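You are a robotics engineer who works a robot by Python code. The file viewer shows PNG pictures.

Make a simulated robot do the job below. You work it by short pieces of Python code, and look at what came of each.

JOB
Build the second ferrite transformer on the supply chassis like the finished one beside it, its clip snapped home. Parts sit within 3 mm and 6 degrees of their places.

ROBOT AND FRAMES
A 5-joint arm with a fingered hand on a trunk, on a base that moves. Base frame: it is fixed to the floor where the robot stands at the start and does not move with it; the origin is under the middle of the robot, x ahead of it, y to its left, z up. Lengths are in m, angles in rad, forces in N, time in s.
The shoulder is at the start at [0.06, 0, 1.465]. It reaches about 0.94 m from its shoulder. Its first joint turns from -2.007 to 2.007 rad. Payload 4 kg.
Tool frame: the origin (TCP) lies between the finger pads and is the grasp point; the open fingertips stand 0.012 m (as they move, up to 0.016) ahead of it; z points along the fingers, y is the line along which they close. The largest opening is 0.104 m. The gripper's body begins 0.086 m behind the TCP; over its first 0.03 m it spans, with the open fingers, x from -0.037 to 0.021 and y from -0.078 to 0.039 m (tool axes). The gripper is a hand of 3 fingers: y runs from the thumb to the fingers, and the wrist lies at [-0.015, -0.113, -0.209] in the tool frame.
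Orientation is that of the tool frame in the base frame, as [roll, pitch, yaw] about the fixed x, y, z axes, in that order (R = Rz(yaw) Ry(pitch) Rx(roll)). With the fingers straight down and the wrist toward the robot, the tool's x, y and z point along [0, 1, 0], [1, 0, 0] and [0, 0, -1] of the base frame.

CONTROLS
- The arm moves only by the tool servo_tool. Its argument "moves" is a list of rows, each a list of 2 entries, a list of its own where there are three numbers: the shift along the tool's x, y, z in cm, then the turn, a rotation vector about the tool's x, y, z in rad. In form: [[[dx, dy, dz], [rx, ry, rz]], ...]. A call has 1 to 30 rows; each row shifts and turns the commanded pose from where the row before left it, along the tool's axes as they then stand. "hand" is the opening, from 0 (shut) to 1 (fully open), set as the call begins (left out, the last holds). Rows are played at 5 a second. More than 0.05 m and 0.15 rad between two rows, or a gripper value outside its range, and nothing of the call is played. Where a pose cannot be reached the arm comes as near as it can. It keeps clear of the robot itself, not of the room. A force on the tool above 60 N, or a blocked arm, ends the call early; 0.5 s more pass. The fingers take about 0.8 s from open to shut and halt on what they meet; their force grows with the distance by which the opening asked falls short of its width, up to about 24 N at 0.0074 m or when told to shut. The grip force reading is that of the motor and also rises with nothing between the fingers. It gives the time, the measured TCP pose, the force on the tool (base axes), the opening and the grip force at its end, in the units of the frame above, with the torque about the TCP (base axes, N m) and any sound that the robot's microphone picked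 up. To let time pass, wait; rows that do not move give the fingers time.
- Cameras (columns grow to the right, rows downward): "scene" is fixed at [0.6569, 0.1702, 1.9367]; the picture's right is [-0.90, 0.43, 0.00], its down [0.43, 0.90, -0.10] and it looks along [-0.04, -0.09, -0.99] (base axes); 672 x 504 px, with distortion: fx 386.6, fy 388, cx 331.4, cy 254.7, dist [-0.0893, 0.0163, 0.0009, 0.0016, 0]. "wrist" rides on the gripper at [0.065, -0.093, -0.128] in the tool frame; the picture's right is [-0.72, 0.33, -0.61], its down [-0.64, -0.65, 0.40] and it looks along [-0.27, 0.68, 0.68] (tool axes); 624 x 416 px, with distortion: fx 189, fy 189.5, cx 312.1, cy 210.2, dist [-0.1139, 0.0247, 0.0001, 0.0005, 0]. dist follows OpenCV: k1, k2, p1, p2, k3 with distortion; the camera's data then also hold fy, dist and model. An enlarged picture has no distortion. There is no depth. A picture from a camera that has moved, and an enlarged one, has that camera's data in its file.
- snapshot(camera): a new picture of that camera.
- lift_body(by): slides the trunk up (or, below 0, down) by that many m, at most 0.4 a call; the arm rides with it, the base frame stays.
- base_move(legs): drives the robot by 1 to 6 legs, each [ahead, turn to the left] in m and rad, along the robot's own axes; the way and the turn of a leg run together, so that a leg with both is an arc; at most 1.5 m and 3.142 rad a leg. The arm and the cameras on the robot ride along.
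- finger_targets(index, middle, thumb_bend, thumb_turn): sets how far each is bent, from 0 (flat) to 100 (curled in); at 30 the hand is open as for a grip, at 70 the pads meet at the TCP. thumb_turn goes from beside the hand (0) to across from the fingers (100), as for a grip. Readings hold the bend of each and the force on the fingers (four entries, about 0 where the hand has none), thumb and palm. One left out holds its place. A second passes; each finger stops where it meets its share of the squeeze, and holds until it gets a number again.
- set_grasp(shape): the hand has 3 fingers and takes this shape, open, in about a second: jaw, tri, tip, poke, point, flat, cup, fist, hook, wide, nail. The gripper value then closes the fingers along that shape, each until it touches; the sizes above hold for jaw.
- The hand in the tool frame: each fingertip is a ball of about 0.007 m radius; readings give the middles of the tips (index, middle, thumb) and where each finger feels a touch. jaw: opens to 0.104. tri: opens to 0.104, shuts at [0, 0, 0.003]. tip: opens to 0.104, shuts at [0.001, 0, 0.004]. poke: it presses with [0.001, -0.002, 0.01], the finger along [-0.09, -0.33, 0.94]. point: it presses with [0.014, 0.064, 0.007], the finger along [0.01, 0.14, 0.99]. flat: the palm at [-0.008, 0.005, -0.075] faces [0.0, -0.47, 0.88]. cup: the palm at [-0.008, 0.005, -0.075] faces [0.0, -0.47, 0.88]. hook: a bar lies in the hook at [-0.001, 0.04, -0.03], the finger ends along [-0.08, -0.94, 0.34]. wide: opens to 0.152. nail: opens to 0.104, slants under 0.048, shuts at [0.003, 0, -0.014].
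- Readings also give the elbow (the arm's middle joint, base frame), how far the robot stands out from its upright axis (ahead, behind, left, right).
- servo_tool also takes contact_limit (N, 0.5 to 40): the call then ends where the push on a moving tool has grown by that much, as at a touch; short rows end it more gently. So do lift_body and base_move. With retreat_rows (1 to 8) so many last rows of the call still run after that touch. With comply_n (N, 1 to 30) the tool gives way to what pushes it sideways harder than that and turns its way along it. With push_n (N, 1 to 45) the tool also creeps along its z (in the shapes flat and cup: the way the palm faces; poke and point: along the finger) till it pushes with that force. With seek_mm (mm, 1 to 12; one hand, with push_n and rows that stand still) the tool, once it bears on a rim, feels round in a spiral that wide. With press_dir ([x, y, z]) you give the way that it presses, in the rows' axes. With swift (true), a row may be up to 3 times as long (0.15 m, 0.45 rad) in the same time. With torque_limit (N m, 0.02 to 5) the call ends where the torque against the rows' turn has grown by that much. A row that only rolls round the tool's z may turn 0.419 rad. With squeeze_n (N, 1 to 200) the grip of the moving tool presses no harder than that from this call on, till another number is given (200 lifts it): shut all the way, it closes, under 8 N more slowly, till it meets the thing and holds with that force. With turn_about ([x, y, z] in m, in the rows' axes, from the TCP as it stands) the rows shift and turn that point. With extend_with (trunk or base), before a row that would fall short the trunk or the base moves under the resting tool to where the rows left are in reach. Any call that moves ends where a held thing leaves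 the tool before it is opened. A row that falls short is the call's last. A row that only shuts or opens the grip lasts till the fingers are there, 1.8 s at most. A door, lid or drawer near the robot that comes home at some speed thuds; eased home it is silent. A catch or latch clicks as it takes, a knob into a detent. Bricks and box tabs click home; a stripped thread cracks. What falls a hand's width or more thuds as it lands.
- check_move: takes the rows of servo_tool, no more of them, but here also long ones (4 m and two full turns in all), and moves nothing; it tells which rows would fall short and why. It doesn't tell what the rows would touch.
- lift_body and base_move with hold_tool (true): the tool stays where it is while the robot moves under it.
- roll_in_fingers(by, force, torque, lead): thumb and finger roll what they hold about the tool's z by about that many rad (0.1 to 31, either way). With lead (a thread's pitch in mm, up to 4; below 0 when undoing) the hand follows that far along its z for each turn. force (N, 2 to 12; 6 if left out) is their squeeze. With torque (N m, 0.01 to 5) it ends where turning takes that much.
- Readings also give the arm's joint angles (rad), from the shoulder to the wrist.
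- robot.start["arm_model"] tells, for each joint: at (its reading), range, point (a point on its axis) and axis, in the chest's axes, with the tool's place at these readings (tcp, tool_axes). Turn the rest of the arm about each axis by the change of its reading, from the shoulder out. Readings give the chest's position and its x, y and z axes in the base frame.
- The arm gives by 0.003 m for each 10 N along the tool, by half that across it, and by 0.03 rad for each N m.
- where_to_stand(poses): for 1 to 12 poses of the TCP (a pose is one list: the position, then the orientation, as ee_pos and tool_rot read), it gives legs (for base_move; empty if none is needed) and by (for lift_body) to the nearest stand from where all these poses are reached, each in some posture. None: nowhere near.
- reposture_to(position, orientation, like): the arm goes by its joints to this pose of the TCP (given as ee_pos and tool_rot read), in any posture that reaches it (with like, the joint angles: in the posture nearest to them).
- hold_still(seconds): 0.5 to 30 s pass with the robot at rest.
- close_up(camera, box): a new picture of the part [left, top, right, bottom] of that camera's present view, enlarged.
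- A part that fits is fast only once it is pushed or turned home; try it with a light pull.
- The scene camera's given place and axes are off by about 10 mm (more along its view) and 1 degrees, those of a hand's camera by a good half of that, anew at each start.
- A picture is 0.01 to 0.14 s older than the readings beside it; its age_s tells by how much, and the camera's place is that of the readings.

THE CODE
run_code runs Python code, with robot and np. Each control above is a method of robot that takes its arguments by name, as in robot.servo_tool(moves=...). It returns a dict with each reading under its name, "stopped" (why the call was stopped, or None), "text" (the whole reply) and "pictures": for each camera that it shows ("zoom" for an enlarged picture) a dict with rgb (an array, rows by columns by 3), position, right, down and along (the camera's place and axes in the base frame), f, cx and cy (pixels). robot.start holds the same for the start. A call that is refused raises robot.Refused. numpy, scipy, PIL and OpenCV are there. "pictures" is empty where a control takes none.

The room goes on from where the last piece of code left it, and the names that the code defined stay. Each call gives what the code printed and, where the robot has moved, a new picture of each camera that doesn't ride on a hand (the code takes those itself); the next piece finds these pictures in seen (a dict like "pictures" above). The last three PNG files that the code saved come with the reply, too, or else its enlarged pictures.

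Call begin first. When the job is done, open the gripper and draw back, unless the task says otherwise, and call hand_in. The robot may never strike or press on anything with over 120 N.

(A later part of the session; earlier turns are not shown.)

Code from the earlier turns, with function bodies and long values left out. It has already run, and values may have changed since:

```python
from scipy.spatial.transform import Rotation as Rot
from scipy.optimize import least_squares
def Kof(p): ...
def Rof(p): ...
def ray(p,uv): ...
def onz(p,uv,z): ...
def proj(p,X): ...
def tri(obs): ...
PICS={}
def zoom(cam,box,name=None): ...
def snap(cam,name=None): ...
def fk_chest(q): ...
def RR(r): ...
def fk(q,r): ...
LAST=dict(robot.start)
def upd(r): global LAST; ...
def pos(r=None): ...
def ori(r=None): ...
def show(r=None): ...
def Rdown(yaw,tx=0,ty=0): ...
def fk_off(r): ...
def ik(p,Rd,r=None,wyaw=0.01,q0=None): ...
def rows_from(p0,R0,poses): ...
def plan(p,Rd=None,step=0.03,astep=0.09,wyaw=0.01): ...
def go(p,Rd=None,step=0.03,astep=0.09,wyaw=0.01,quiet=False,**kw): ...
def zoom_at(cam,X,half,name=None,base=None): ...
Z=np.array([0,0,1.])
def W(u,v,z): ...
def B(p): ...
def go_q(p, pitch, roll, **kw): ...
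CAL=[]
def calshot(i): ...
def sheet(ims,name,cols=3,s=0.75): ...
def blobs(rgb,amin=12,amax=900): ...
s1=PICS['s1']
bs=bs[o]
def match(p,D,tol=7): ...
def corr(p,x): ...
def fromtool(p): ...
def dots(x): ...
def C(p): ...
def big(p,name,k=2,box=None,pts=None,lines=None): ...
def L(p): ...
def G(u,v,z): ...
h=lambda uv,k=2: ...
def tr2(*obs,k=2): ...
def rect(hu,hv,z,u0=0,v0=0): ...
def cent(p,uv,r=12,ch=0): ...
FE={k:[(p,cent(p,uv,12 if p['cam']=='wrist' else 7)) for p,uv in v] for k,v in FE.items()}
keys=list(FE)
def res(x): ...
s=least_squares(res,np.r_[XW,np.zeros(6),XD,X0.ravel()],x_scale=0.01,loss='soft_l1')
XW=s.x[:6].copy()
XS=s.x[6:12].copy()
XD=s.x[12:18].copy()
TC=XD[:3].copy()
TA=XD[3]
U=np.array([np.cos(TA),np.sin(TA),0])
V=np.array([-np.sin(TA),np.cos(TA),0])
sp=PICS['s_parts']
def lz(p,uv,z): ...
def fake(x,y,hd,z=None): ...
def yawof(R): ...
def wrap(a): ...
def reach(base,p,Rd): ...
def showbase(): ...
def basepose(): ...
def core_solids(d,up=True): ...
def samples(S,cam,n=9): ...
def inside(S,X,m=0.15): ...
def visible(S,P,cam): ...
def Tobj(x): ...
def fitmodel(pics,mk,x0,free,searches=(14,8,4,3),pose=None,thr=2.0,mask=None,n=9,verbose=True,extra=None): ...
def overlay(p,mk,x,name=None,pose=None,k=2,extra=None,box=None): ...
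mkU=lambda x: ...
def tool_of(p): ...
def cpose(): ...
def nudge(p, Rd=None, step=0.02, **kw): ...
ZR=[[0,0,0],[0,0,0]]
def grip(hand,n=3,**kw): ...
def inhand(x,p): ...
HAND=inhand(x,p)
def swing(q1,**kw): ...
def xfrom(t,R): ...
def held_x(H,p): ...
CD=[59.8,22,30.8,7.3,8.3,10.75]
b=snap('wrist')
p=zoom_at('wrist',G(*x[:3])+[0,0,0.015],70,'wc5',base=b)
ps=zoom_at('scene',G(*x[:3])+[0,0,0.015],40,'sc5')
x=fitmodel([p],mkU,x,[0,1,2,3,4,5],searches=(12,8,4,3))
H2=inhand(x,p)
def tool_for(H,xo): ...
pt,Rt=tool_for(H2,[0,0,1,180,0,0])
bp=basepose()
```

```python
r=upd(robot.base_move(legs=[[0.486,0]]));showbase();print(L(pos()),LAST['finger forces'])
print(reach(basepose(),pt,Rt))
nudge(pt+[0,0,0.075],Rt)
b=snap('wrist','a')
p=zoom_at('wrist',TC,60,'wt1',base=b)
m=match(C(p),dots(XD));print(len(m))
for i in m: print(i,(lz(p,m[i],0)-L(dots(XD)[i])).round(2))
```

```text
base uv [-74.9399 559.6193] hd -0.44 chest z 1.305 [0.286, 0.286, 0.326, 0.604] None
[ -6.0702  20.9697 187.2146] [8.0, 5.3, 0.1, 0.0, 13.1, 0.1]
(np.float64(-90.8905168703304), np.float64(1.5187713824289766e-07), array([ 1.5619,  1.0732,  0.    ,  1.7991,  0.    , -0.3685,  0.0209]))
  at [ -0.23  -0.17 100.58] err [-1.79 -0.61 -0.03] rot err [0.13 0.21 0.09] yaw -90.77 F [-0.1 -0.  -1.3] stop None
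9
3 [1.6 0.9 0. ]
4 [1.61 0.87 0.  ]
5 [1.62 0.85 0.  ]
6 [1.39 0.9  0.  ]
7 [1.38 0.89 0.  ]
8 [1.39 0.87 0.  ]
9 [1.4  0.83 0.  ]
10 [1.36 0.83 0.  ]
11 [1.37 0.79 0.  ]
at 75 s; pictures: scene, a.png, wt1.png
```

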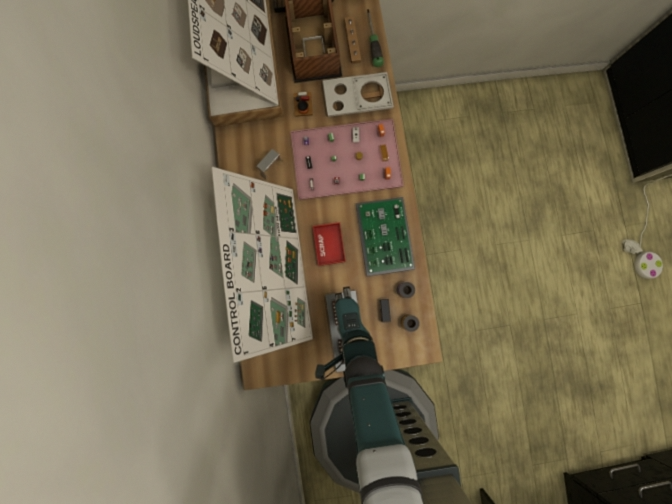

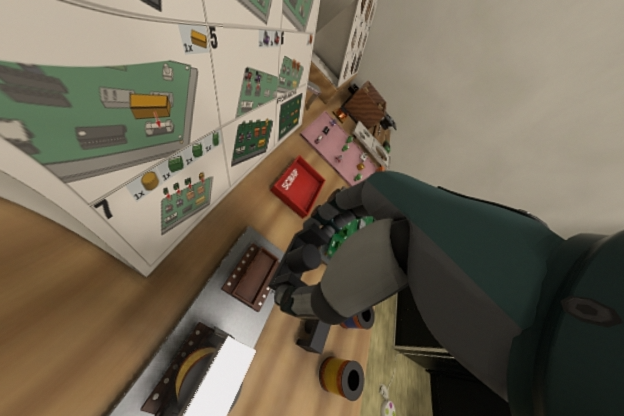

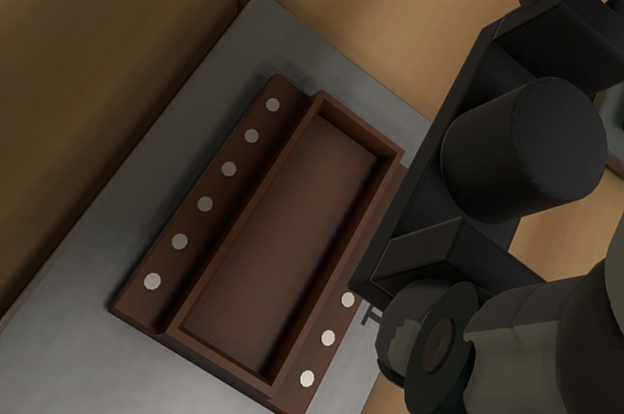

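```python
DOBS=[(c['T2'],c['m']) for c in CAL]+[(p,m)]
XF=s.x[18:].copy()
def refit():
    global XW,XS,XD,TC,TA,U,V,XF
    def res(x):
        xw,xs=x[:6],x[6:12];D=dots(x[12:18]);X=x[18:].reshape(-1,3);o=[]
        cc=lambda p:corr(p,xw if p['cam']=='wrist' else xs)
        for p,m in DOBS:
            ii=list(m);o.append((proj(cc(p),D[ii])-np.array([m[i] for i in ii])).ravel())
        o.append((proj(cc(s1),D)-bs).ravel()*2)
        for k,Xk in zip(keys,X):
            for p,uv in FE[k]: o.append((proj(cc(p),Xk)[0]-uv)*(0.5 if k in('fn','ff') else 1.5))
        return np.concatenate(o+[xw[:3]/0.005,xw[3:]/0.01,xs[:3]/0.01,xs[3:]/0.017])
    s=least_squares(res,np.r_[XW,XS,XD,XF],x_scale=0.01,loss='soft_l1')
    print('dTC',L(s.x[12:15]).round(2),'XW',s.x[:6],'XS',s.x[6:12],'rms',np.sqrt(np.mean(s.fun**2)).round(2),np.abs(s.fun).max().round(2))
    XW=s.x[:6].copy();XS=s.x[6:12].copy();XD=s.x[12:18].copy();XF=s.x[18:].copy();TC=XD[:3].copy();TA=XD[3]
    U=np.array([np.cos(TA),np.sin(TA),0]);V=np.array([-np.sin(TA),np.cos(TA),0])
    for p,m in DOBS: print(np.mean([lz(p,m[i],0)-L(dots(XD)[i]) for i in m],0).round(2)[:2],end=' ')
    print()
refit()
def meas_held(name='h',mk=None,dims=None,H=None,half=75,dz=0.012,free=[0,1,2,3,4,5]):
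    b=snap('wrist');x=np.r_[held_x(H,b),dims]
    p=zoom_at('wrist',G(*x[:3])+[0,0,dz],half,base=b);PICS[name]=p
    x=fitmodel([p],mk,x,free,searches=(12,8,4,3));return x,p,inhand(x,p)
x,p,H2=meas_held('h',mkU,CD,H2);print(H2[0]*1000)
pt,Rt=tool_for(H2,[0,0,22,180,0,0]);nudge(pt,Rt,step=0.01)
x,p,H2=meas_held('h',mkU,CD,H2,dz=-0.003);print(H2[0]*1000)
m=match(C(p),dots(XD));print({i:(lz(p,m[i],0)-L(dots(XD)[i])).round(2)[:2].tolist() for i in m})
big(p,'a.png',lines=[rect(12.6,31.65,6),rect(14.5,33.6,6)])
```

```text
dTC [ 0.71  0.08 -0.73] XW [ 0.0032 -0.006   0.009  -0.0079 -0.0061  0.0111] XS [-0.0067  0.0059  0.0171 -0.0022  0.0065 -0.0031] rms 0.67 3.74
[0.09 0.02] [0.11 0.28] [ 0.07 -0.2 ] [-0.35 -0.18] [-0.08  0.13] [0.03 0.07] [0.19 0.  ] 
fit [ -2.96  -1.55  76.43 179.63  -0.27   0.28  59.8   22.    30.8    7.3    8.3   10.75] n 261 med 0.44 sd [0.13 0.17 0.25 0.1  0.2  0.22]
[-2.2083  1.5908 24.853 ]
  at [ 3.93  1.46 46.92] err [1.81 0.03 0.05] rot err [-0.24 -0.11 -0.18] yaw -90.27 F [ 0.3 -0.3 -1.8] stop None
fit [   1.97   -0.25   21.93 -179.88    0.26    0.46   59.8    22.     30.8     7.3     8.3    10.75] n 266 med 0.42 sd [0.13 0.19 0.25 0.1  0.2  0.22]
[-2.102   1.7602 24.9757]
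{6: [1.71, 0.35], 7: [1.69, 0.34], 8: [1.69, 0.32], 9: [1.78, 0.35], 10: [1.76, 0.3], 11: [1.71, 0.3]}
at 77 s; pictures: scene, a.png
```

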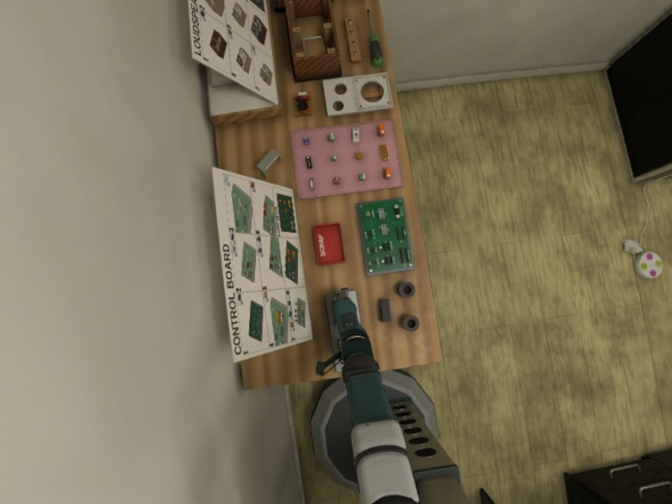

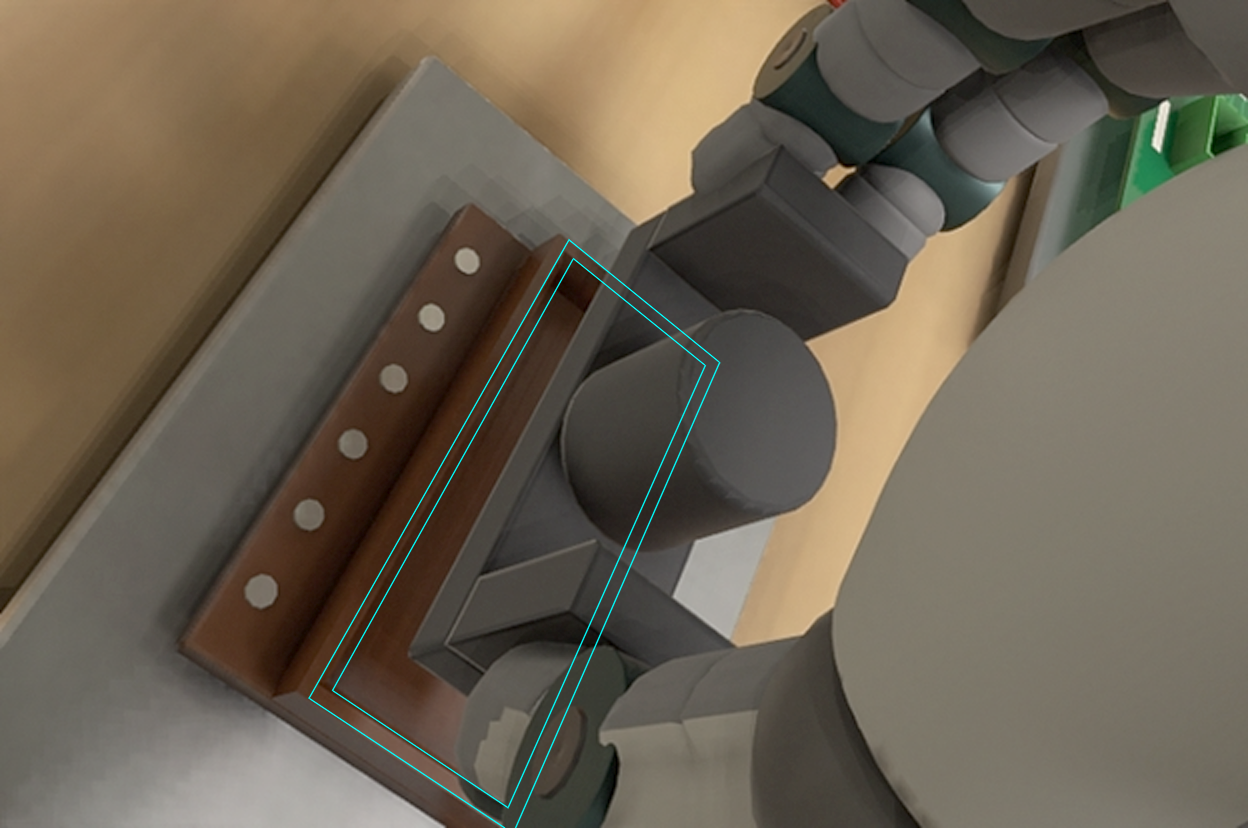

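```python
def rel(d,step=2.0,drot=None,tail=2,**kw):
    # shift in header axes (mm); orientation follows what the arm can do
    p0,R0=pos(),ori();dp=W(*d)/1000
    q0,pa,Ra=ik(p0,R0)
    Rd=R0 if drot is None else Rot.from_rotvec(W(*np.radians(drot))).as_matrix()@R0
    q1,pb,Rb=ik(p0+dp,Rd,q0=q0);rv=Rot.from_matrix(Rb@Ra.T).as_rotvec()
    n=int(max(1,np.ceil(np.linalg.norm(d)/step),np.ceil(np.linalg.norm(rv)/0.05)))
    poses=[(p0+dp*i/n,Rot.from_rotvec(rv*i/n).as_matrix()@R0) for i in range(1,n+1)]
    rows=rows_from(p0,R0,poses);rows+=[ZR]*min(tail,30-len(rows))
    r=upd(robot.servo_tool(moves=rows,**kw))
    print('  tcp',L(pos()).round(1),'F',B(r.get('mean force') or r['force']).round(1),'M',B(r['moment']).round(2),'ff',r['finger forces'],'stop',r['stopped'])
    for l in r['text'].split('\n'):
        if any(k in l.lower() for k in('sound','click','thud','short','heard','microph')): print('  >>',l)
    return r
def dot_off(p):
    D=dots(XD);b=blobs(p['rgb']);o=[]
    if len(b)==0: return None
    Lb=np.array([lz(p,q,0) for q in b])
    for d in L(D):
        e=Lb-d;j=np.linalg.norm(e,axis=1).argmin()
        if np.linalg.norm(e[j])<4: o.append(e[j])
    o=np.array(o);print('   dots',len(o),np.median(o,0).round(2),o.std(0).round(2));return np.median(o,0)
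rel([0,0.4,-13],step=3,contact_limit=4)
x,p,H2=meas_held('h',mkU,CD,H2,dz=0.003);o=dot_off(p);print('rel',x[:3]-o)
big(p,'a.png',lines=[rect(12.6,31.65,6,*o[:2])])
```

```text
tcp [ 3.9 -0.2 34.2] F [ 0.3 -0.  -1.5] M [0.02 0.05 0.01] ff [8.0, 4.8, 0.0, 0.1, 12.8, 0.0] stop None
fit [   3.28    0.17    8.52 -181.01   -0.07    0.85   59.8    22.     30.8     7.3     8.3    10.75] n 261 med 0.35 sd [0.13 0.2  0.26 0.09 0.23 0.21]
   dots 7 [2.16 0.27 0.  ] [0.1  0.08 0.  ]
rel [ 1.1219 -0.0997  8.5203]
at 78 s; pictures: scene, a.png
```

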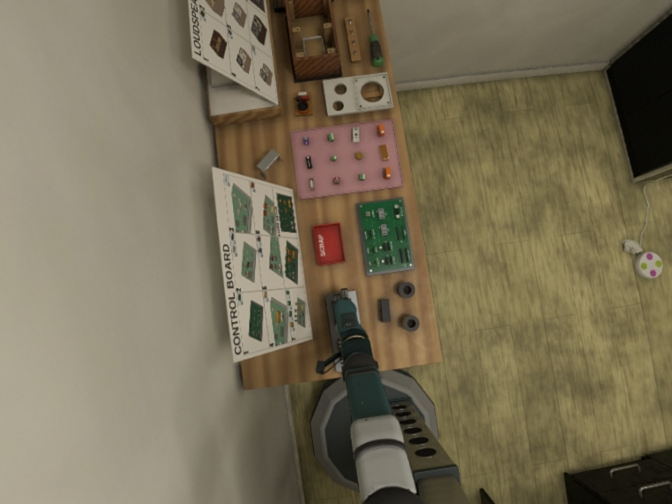

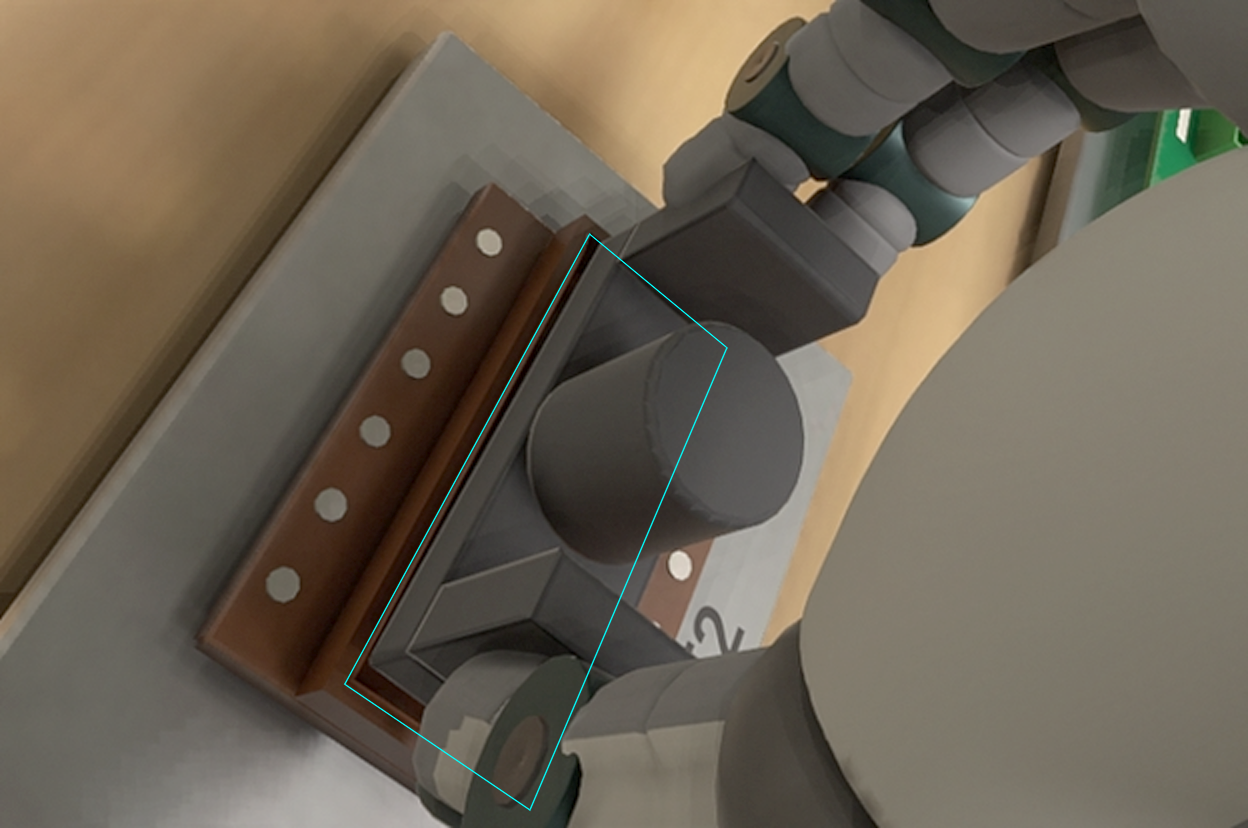

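```python
rel([-0.7,0,0],drot=[0,0.6,0])
x,p,H2=meas_held('h',mkU,CD,H2,dz=0.003);o=dot_off(p);print('rel',x[:3]-o)
e=x[:3]-o
if abs(e[0])<1 and abs(e[1])<1:
    rel([0,0,-10],step=1,contact_limit=5)
    x,p,H2=meas_held('h',mkU,CD,H2,dz=0.008);o=dot_off(p);print('rel',x[:3]-o,H2[0]*1000)
big(p,'a.png',lines=[rect(12.6,31.65,6,*o[:2])])
```

```text
tcp [ 2.9  0.  35. ] F [-0.3 -0.1 -1.3] M [-0.   -0.02  0.01] ff [8.0, 4.9, 0.0, 0.0, 12.9, 0.1] stop None
fit [   2.68    0.03    9.7  -179.72   -0.15    0.2    59.8    22.     30.8     7.3     8.3    10.75] n 259 med 0.36 sd [0.12 0.21 0.26 0.09 0.21 0.2 ]
   dots 7 [1.79 0.17 0.  ] [0.06 0.03 0.  ]
rel [ 0.8895 -0.1389  9.7004]
  tcp [ 2.8  1.1 28.9] F [ 0.9 -0.3 -1.2] M [-0.03  0.01 -0.04] ff [8.3, 5.3, 0.0, 0.0, 13.1, 0.0] stop stopped in row 10: the force on the tool changed by as much as was asked; the commanded pose now lies on the row's line, as far along as the tool got
fit [   0.76    0.62    3.37 -179.11   -0.32    0.24   59.8    22.     30.8     7.3     8.3    10.75] n 257 med 0.38 sd [0.14 0.2  0.26 0.1  0.23 0.25]
   dots 8 [0.84 0.64 0.  ] [0.05 0.23 0.  ]
rel [-0.0714 -0.0225  3.3689] [-1.654   1.6997 24.9174]
at 82 s; pictures: scene, a.png
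```

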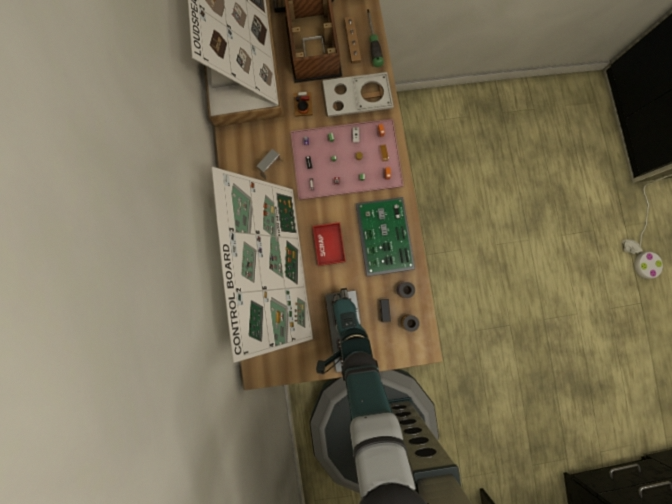

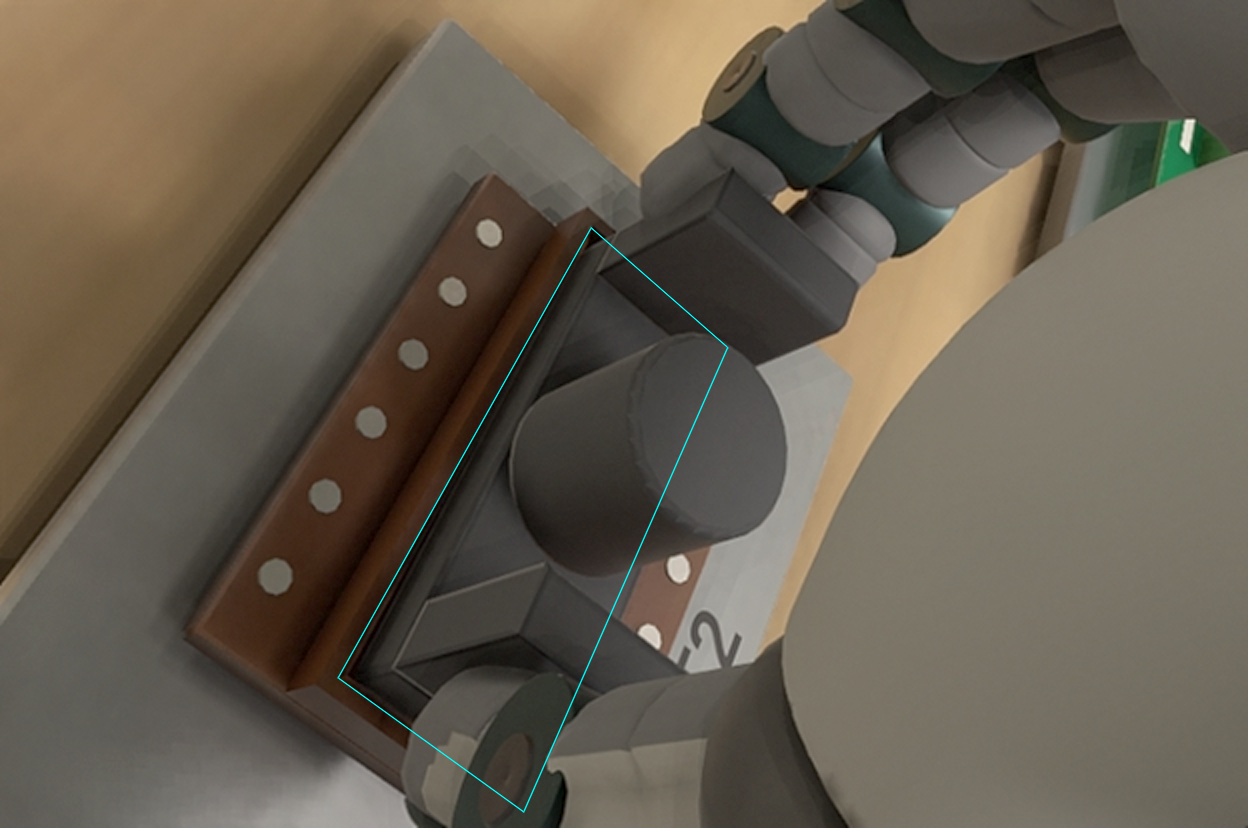

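```python
for i in range(5):
    r=rel([0,0,-1],step=0.5,tail=3)
    Fz=(r.get('mean force') or r['force'])[2]
    if Fz>3: break
x,p,H2=meas_held('h',mkU,CD,H2,dz=0.008);o=dot_off(p);print('rel',x[:3]-o,H2[0]*1000)
big(p,'a.png',lines=[rect(12.6,31.65,6,*o[:2])])
```

```text
tcp [ 2.8  1.3 28.5] F [-0.5 -2.3 -0.5] M [-0.02  0.02 -0.03] ff [9.0, 5.8, 0.0, 0.0, 12.5, 0.0] stop None
  tcp [ 1.3  0.6 25.6] F [-0.2 -1.4 -1.2] M [-0.05 -0.01 -0.01] ff [8.5, 5.3, 0.0, 0.0, 13.1, 0.1] stop None
  tcp [ 1.2  0.8 25.5] F [-0.1 -2.6 -0.4] M [-0.04  0.01  0.  ] ff [9.1, 5.8, 0.0, 0.0, 12.4, 0.0] stop None
  tcp [ 2.8  1.5 24.6] F [-0.5 -2.3 -0.8] M [-0.01  0.04 -0.1 ] ff [9.3, 5.7, 0.0, 0.1, 12.4, 0.0] stop None
  tcp [ 2.   0.3 23.5] F [ 0.5 -2.4  1.5] M [-0.11  0.01 -0.02] ff [9.1, 5.7, 0.0, 0.0, 12.5, 0.0] stop None
fit [   1.19    1.42   -1.09 -179.44    0.1    -0.     59.8    22.     30.8     7.3     8.3    10.75] n 258 med 0.37 sd [0.15 0.22 0.28 0.09 0.23 0.24]
   dots 8 [1.32 1.64 0.  ] [0.07 0.07 0.  ]
rel [-0.1316 -0.217  -1.093 ] [-1.5991  1.9301 24.672 ]
at 87 s; pictures: scene, a.png
```

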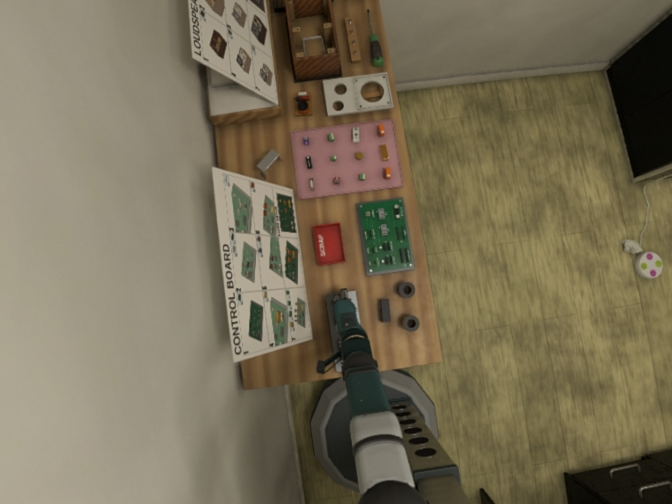

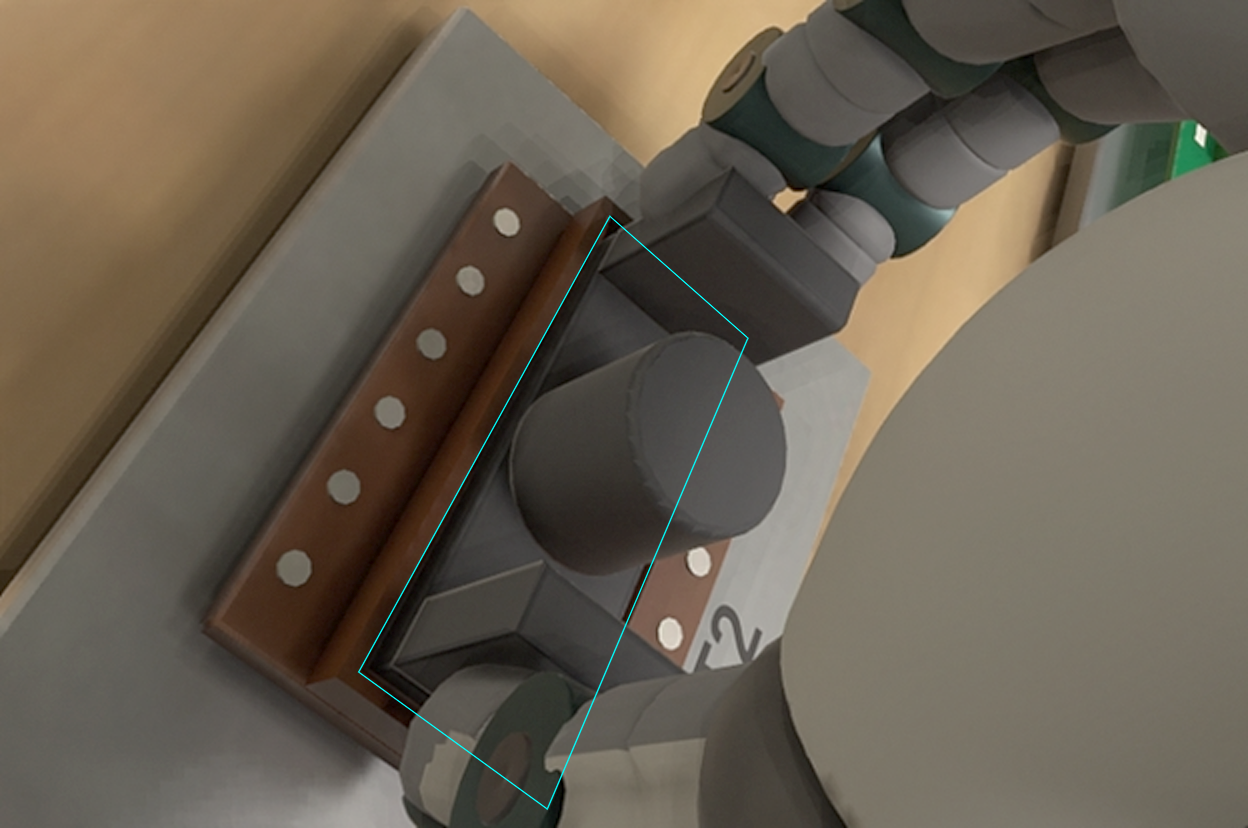

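```python
r=rel([0,-0.6,-1],step=0.5,tail=3)
if (r.get('mean force') or r['force'])[2]>3:
    rel([0,0,0.8],step=0.5,tail=2)
    grip(0.70,n=5)
    rel([0,-2,50],step=8)
    b=snap('wrist');p=zoom_at('wrist',G(0,0,12),65,base=b);PICS['lc']=p
    x=fitmodel([p],mkU,np.r_[1,1,0,180,0,0,CD],[0,1,2,3,4,5],searches=(12,8,4,3));o=dot_off(p);print('rel',x[:3]-o)
    overlay(p,mkU,x,'a.png');big(p,'b.png')
```

```text
tcp [ 2.   0.1 23.2] F [0.5 0.  2.7] M [-0.11  0.02  0.01] ff [7.9, 5.3, 0.0, 0.0, 13.2, 0.1] stop None
at 88 s; pictures: scene
```

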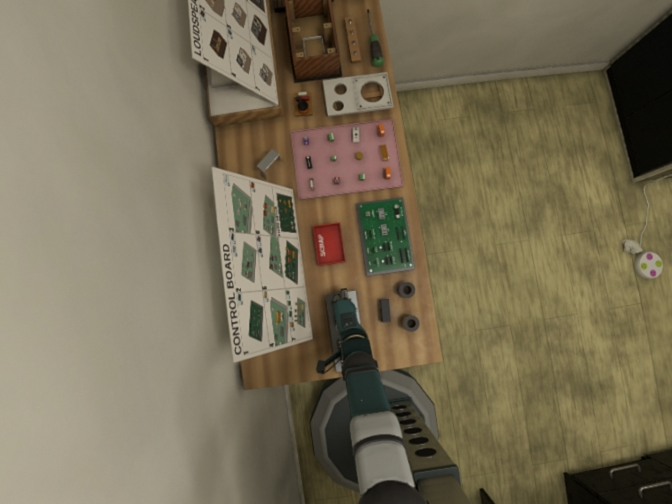

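```python
r=rel([0,0,-0.7],step=0.5,tail=3)
rel([0,0,1.0],step=0.5,tail=2)
grip(0.70,n=5)
rel([0,-2,50],step=8)
b=snap('wrist');p=zoom_at('wrist',G(0,0,12),65,base=b);PICS['lc']=p
x=fitmodel([p],mkU,np.r_[1,1,0,180,0,0,CD],[0,1,2,3,4,5],searches=(12,8,4,3));o=dot_off(p);print('rel',x[:3]-o)
overlay(p,mkU,x,'a.png');big(p,'b.png');
```

```text
tcp [ 2.   0.1 23.2] F [0.5 0.1 2. ] M [-0.11 -0.    0.  ] ff [8.0, 5.3, 0.0, 0.0, 13.2, 0.0] stop None
  tcp [ 2.  -0.  23.5] F [-0.2 -0.5  1.2] M [-0.12 -0.03 -0.03] ff [8.2, 5.3, 0.1, 0.1, 13.2, 0.0] stop None
open 0.0728 gf 0.0 ff [0.1, 0.0, 0.1, 0.0, 0.0, 0.0] tips [[0.0052, 0.0439, 0.004], [-0.011, 0.0444, 0.0042], [0.0004, -0.0437, 0.0034]] F [ 0.2 -0.2  0.5] None
  tcp [ 2.3  0.1 70.6] F [-0.2 -0.3  0.2] M [0.01 0.01 0.  ] ff [0.0, 0.1, 0.0, 0.0, 0.1, 0.0] stop None
fit [  1.17  -0.24   0.03 180.79   0.51   0.45  59.8   22.    30.8    7.3    8.3   10.75] n 284 med 0.55 sd [0.13 0.16 0.29 0.12 0.19 0.25]
   dots 9 [ 0.81 -0.75  0.  ] [0.08 0.08 0.  ]
rel [0.354  0.5184 0.0302]
at 94 s; pictures: scene, a.png, b.png
```

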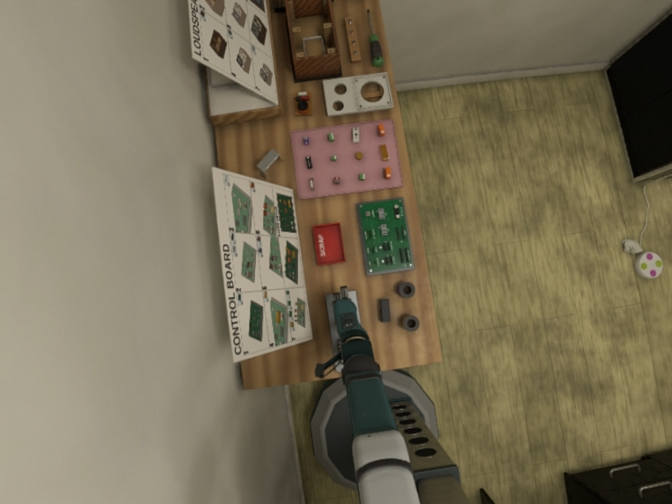

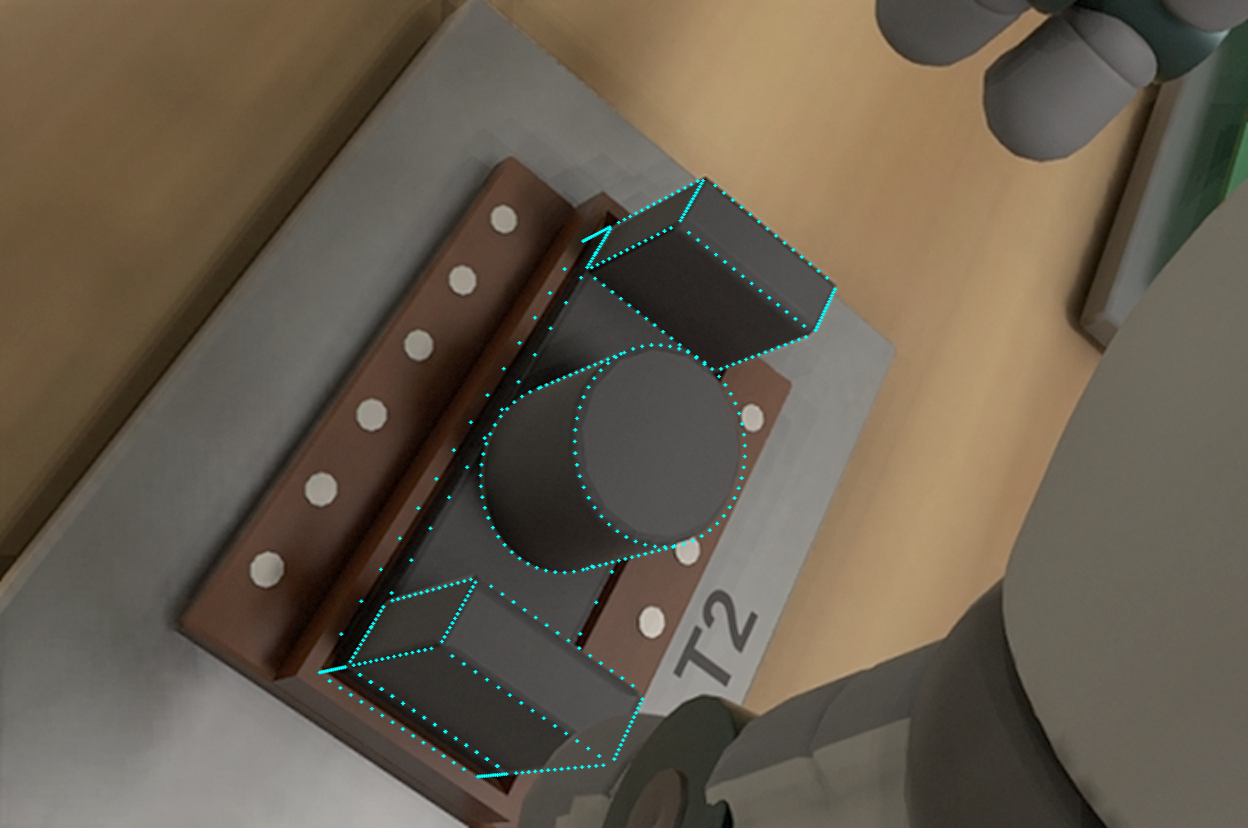

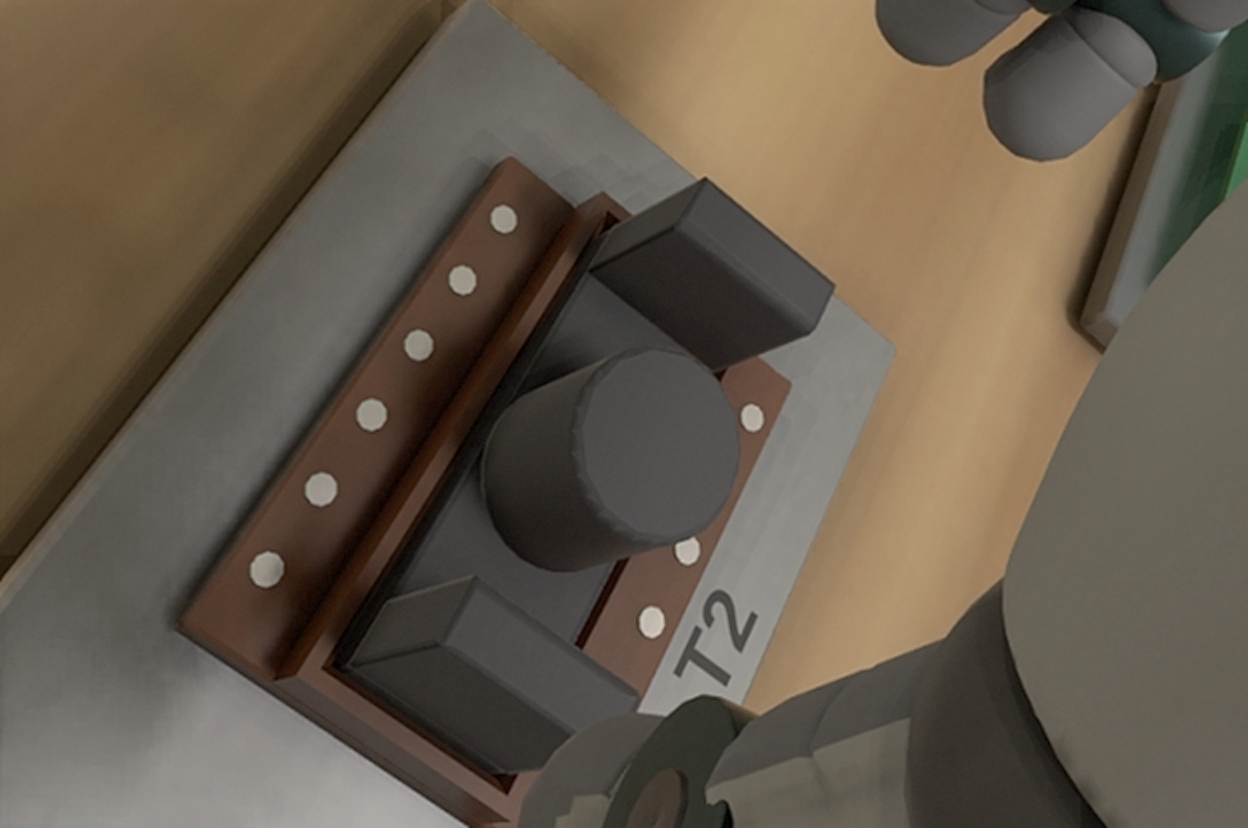

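```python
rel([0,0,45],step=12)
go(G(-165,45,100),Rdown(0),hand=0.68)
upd(robot.hold_still(seconds=0.5));print(LAST['joint angles'])
b=snap('wrist','a');p=zoom_at('wrist',G(-172.6,54.6,5),60,'wb1',base=b)
def bob_solids(d):
    R_,H,rh,tf,rw=d
    return [('c',[0,0,tf/2],[R_,tf/2]),('c',[0,0,H-tf/2],[R_,tf/2]),('c',[0,0,H/2],[rw,H/2-tf]),('r',[0,0,H],[rh,0])]
mkB=lambda x:bob_solids(x[6:11])
x=fitmodel([p,sp],mkB,[-173,54.6,-17.5,0,0,0,21.8,42,11.4,1.5,21],[0,1,2],searches=(14,8))
x=fitmodel([p,sp],mkB,x,[0,1,2,6,7,8,9,10],searches=(6,4,3));XB=x
overlay(p,mkB,x,'b.png');
```

```text
tcp [  3.3  -0.1 116.9] F [ 0.   0.  -0.1] M [-0.   -0.02  0.04] ff [0.1, 0.1, 0.0, 0.0, 0.1, 0.0] stop None
t 97.2 pos [0.5179 0.3153 0.9657] yaw_y -125.52 zax [ 0.0007  0.0027 -1.    ] F [-0.4, -0.4, 0.7] M [0.01, -0.05, 0.02] open 0.0716 gf 0.1 stop None
   err mm [-0.7964 -0.8588 -0.2537] deg [ 0.1538 -0.0388  0.047 ]
[1.876, 0.848, 0.0, 1.986, 0.0, -0.337, -0.002]
fit [-172.27   54.01  -17.75    0.      0.      0.     21.8    42.     11.4     1.5    21.  ] n 454 med 1.62 sd [0.06 0.04 0.14]
fit [-171.8    53.94  -14.25    0.      0.      0.     21.59   38.97   11.55   -0.02   21.47] n 547 med 0.66 sd [0.07 0.04 0.37 0.04 0.33 0.03 0.14 0.08]
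at 98 s; pictures: scene, a.png, wb1.png, b.png
```

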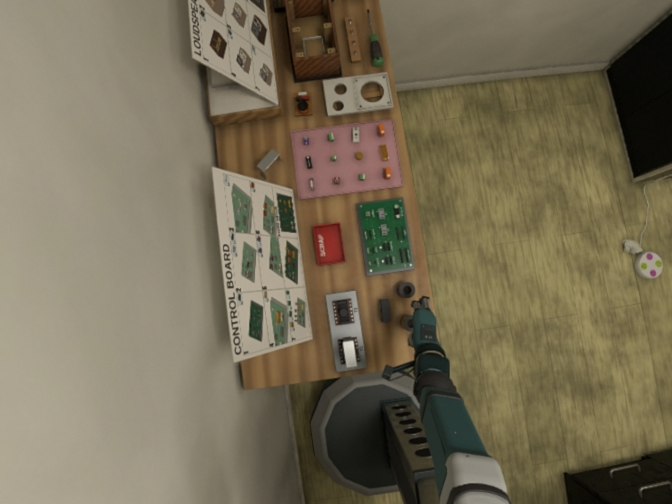

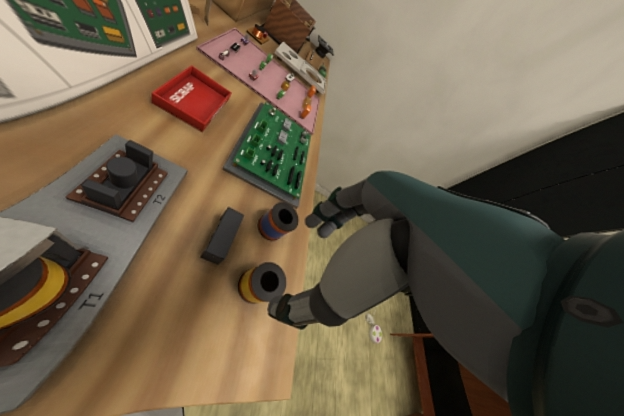

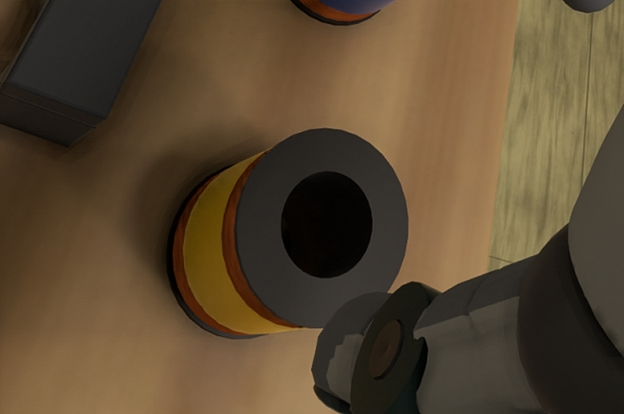

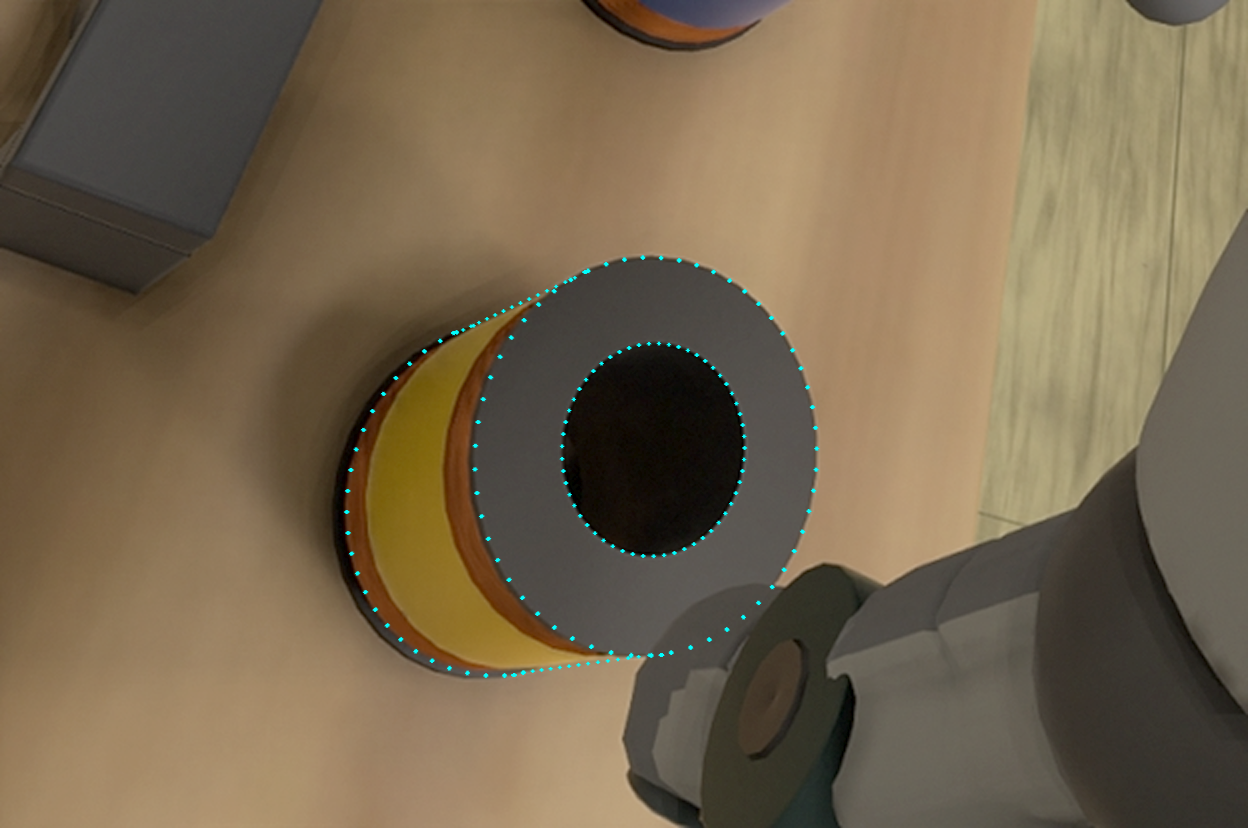

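```python
BD=[21.6,42,11.55,1.5,20.6]
x=fitmodel([p,sp],mkB,np.r_[-171.8,53.9,-17.3,0,0,0,BD],[0,1,2,7,10],searches=(4,3));XB=x
q,pp,Rg=ik(G(x[0],x[1],19.3),Rdown(0))
pg=G(x[0],x[1],19.3)+Rg[:,0]*0.0015
nudge(pg+[0,0,0.025],Rg,hand=0.58)
p=zoom_at('wrist',G(-172.6,54.6,5),70,'wb2')
x=fitmodel([p],mkB,XB,[0,1,2],searches=(10,6,4,3));overlay(p,mkB,x,'a.png')
tp,tR=tool_of(p);top=G(x[0],x[1],x[2]+x[7]);d=B(top+tR[:,0]*0.0015-[0,0,0.0054]-tp)*1000;print(d,LAST['fingertips'])
```

```text
fit [-171.86   53.91  -14.98    0.      0.      0.     21.6    39.58   11.55    1.5    21.11] n 451 med 0.65 sd [0.08 0.04 0.42 0.37 0.08]
  at [-171.32   53.57   45.69] err [-0.89  0.15  1.39] rot err [ 0.02  0.1  -0.03] yaw -108.71 F [-0.8 -0.2 -0.2] stop None
fit [-172.62   53.51  -14.46    0.      0.      0.     21.6    39.58   11.55    1.5    21.11] n 212 med 0.16 sd [0.1  0.07 0.18]
[  0.1267  -0.5439 -25.9742] [[0.0064, 0.0372, 0.0041], [-0.0115, 0.0366, 0.0045], [0.0, -0.037, 0.0032]]
at 99 s; pictures: scene, wb2.png, a.png
```

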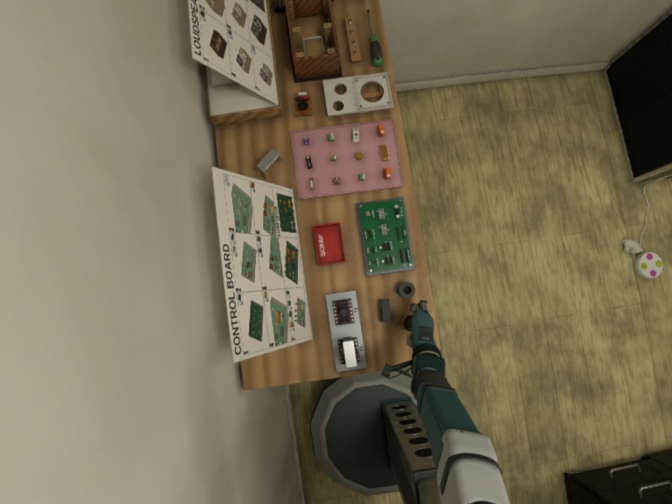

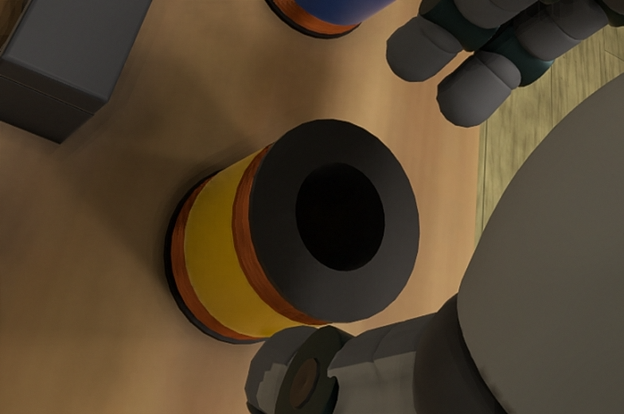

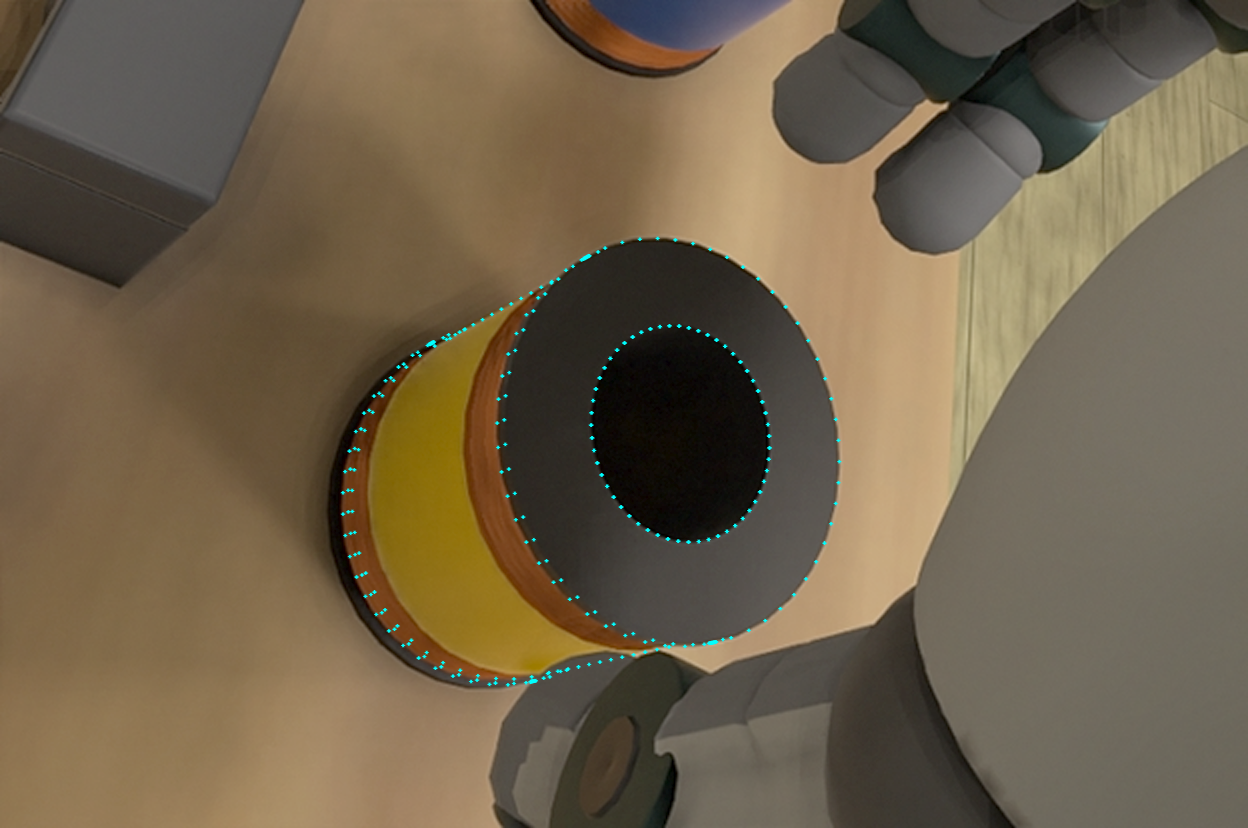

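```python
x2=np.r_[x[0],x[1],x[2]+x[7]-43.5,0,0,0,21.6,43.5,11.55,2,19.8]
x2=fitmodel([p],mkB,x2,[0,1,2,7,9,10],searches=(3,2,2),n=14);overlay(p,mkB,x2,'a.png')
rel(d.tolist(),step=6,contact_limit=5)
grip(0.46,n=3)
r=grip(0.0,n=6,squeeze_n=12);print(r.get('touch'))
rel([0,0,25],step=6)
p=zoom_at('wrist',G(-172.6,54.6,25),70,'wb3')
```

```text
fit [-172.56   53.54  -18.75    0.      0.      0.     21.6    43.95   11.55    1.47   20.53] n 350 med 0.12 sd [0.09 0.06 0.3  0.21 0.14 0.1 ]
  tcp [-170.    52.4   19.1] F [-0.5  0.1 -0.6] M [ 0.01 -0.02  0.02] ff [0.1, 0.1, 0.0, 0.0, 0.1, 0.0] stop None
open 0.0474 gf 0.1 ff [0.0, 0.1, 0.0, 0.1, 0.0, 0.0] tips [[0.0061, 0.0314, 0.0038], [-0.0108, 0.03, 0.0045], [0.0002, -0.0327, 0.0031]] F [0.1 0.  0.1] None
open 0.0374 gf 8.8 ff [4.3, 2.2, 0.0, 0.0, 6.4, 0.0] tips [[0.0056, 0.0244, 0.0033], [-0.0107, 0.0251, 0.0043], [-0.0007, -0.0268, 0.0023]] F [-0.2  0.2 -0.5] None
[[0.0063, 0.0196, 0.0038], [-0.0086, 0.0202, 0.0032], [0.0005, -0.0206, 0.0033]]
  tcp [-170.5   51.2   45.1] F [ 0.2  0.3 -2.2] M [ 0.01 -0.02 -0.01] ff [7.0, 4.1, 0.1, 0.0, 11.0, 0.0] stop None
at 105 s; pictures: scene, a.png, wb3.png
```

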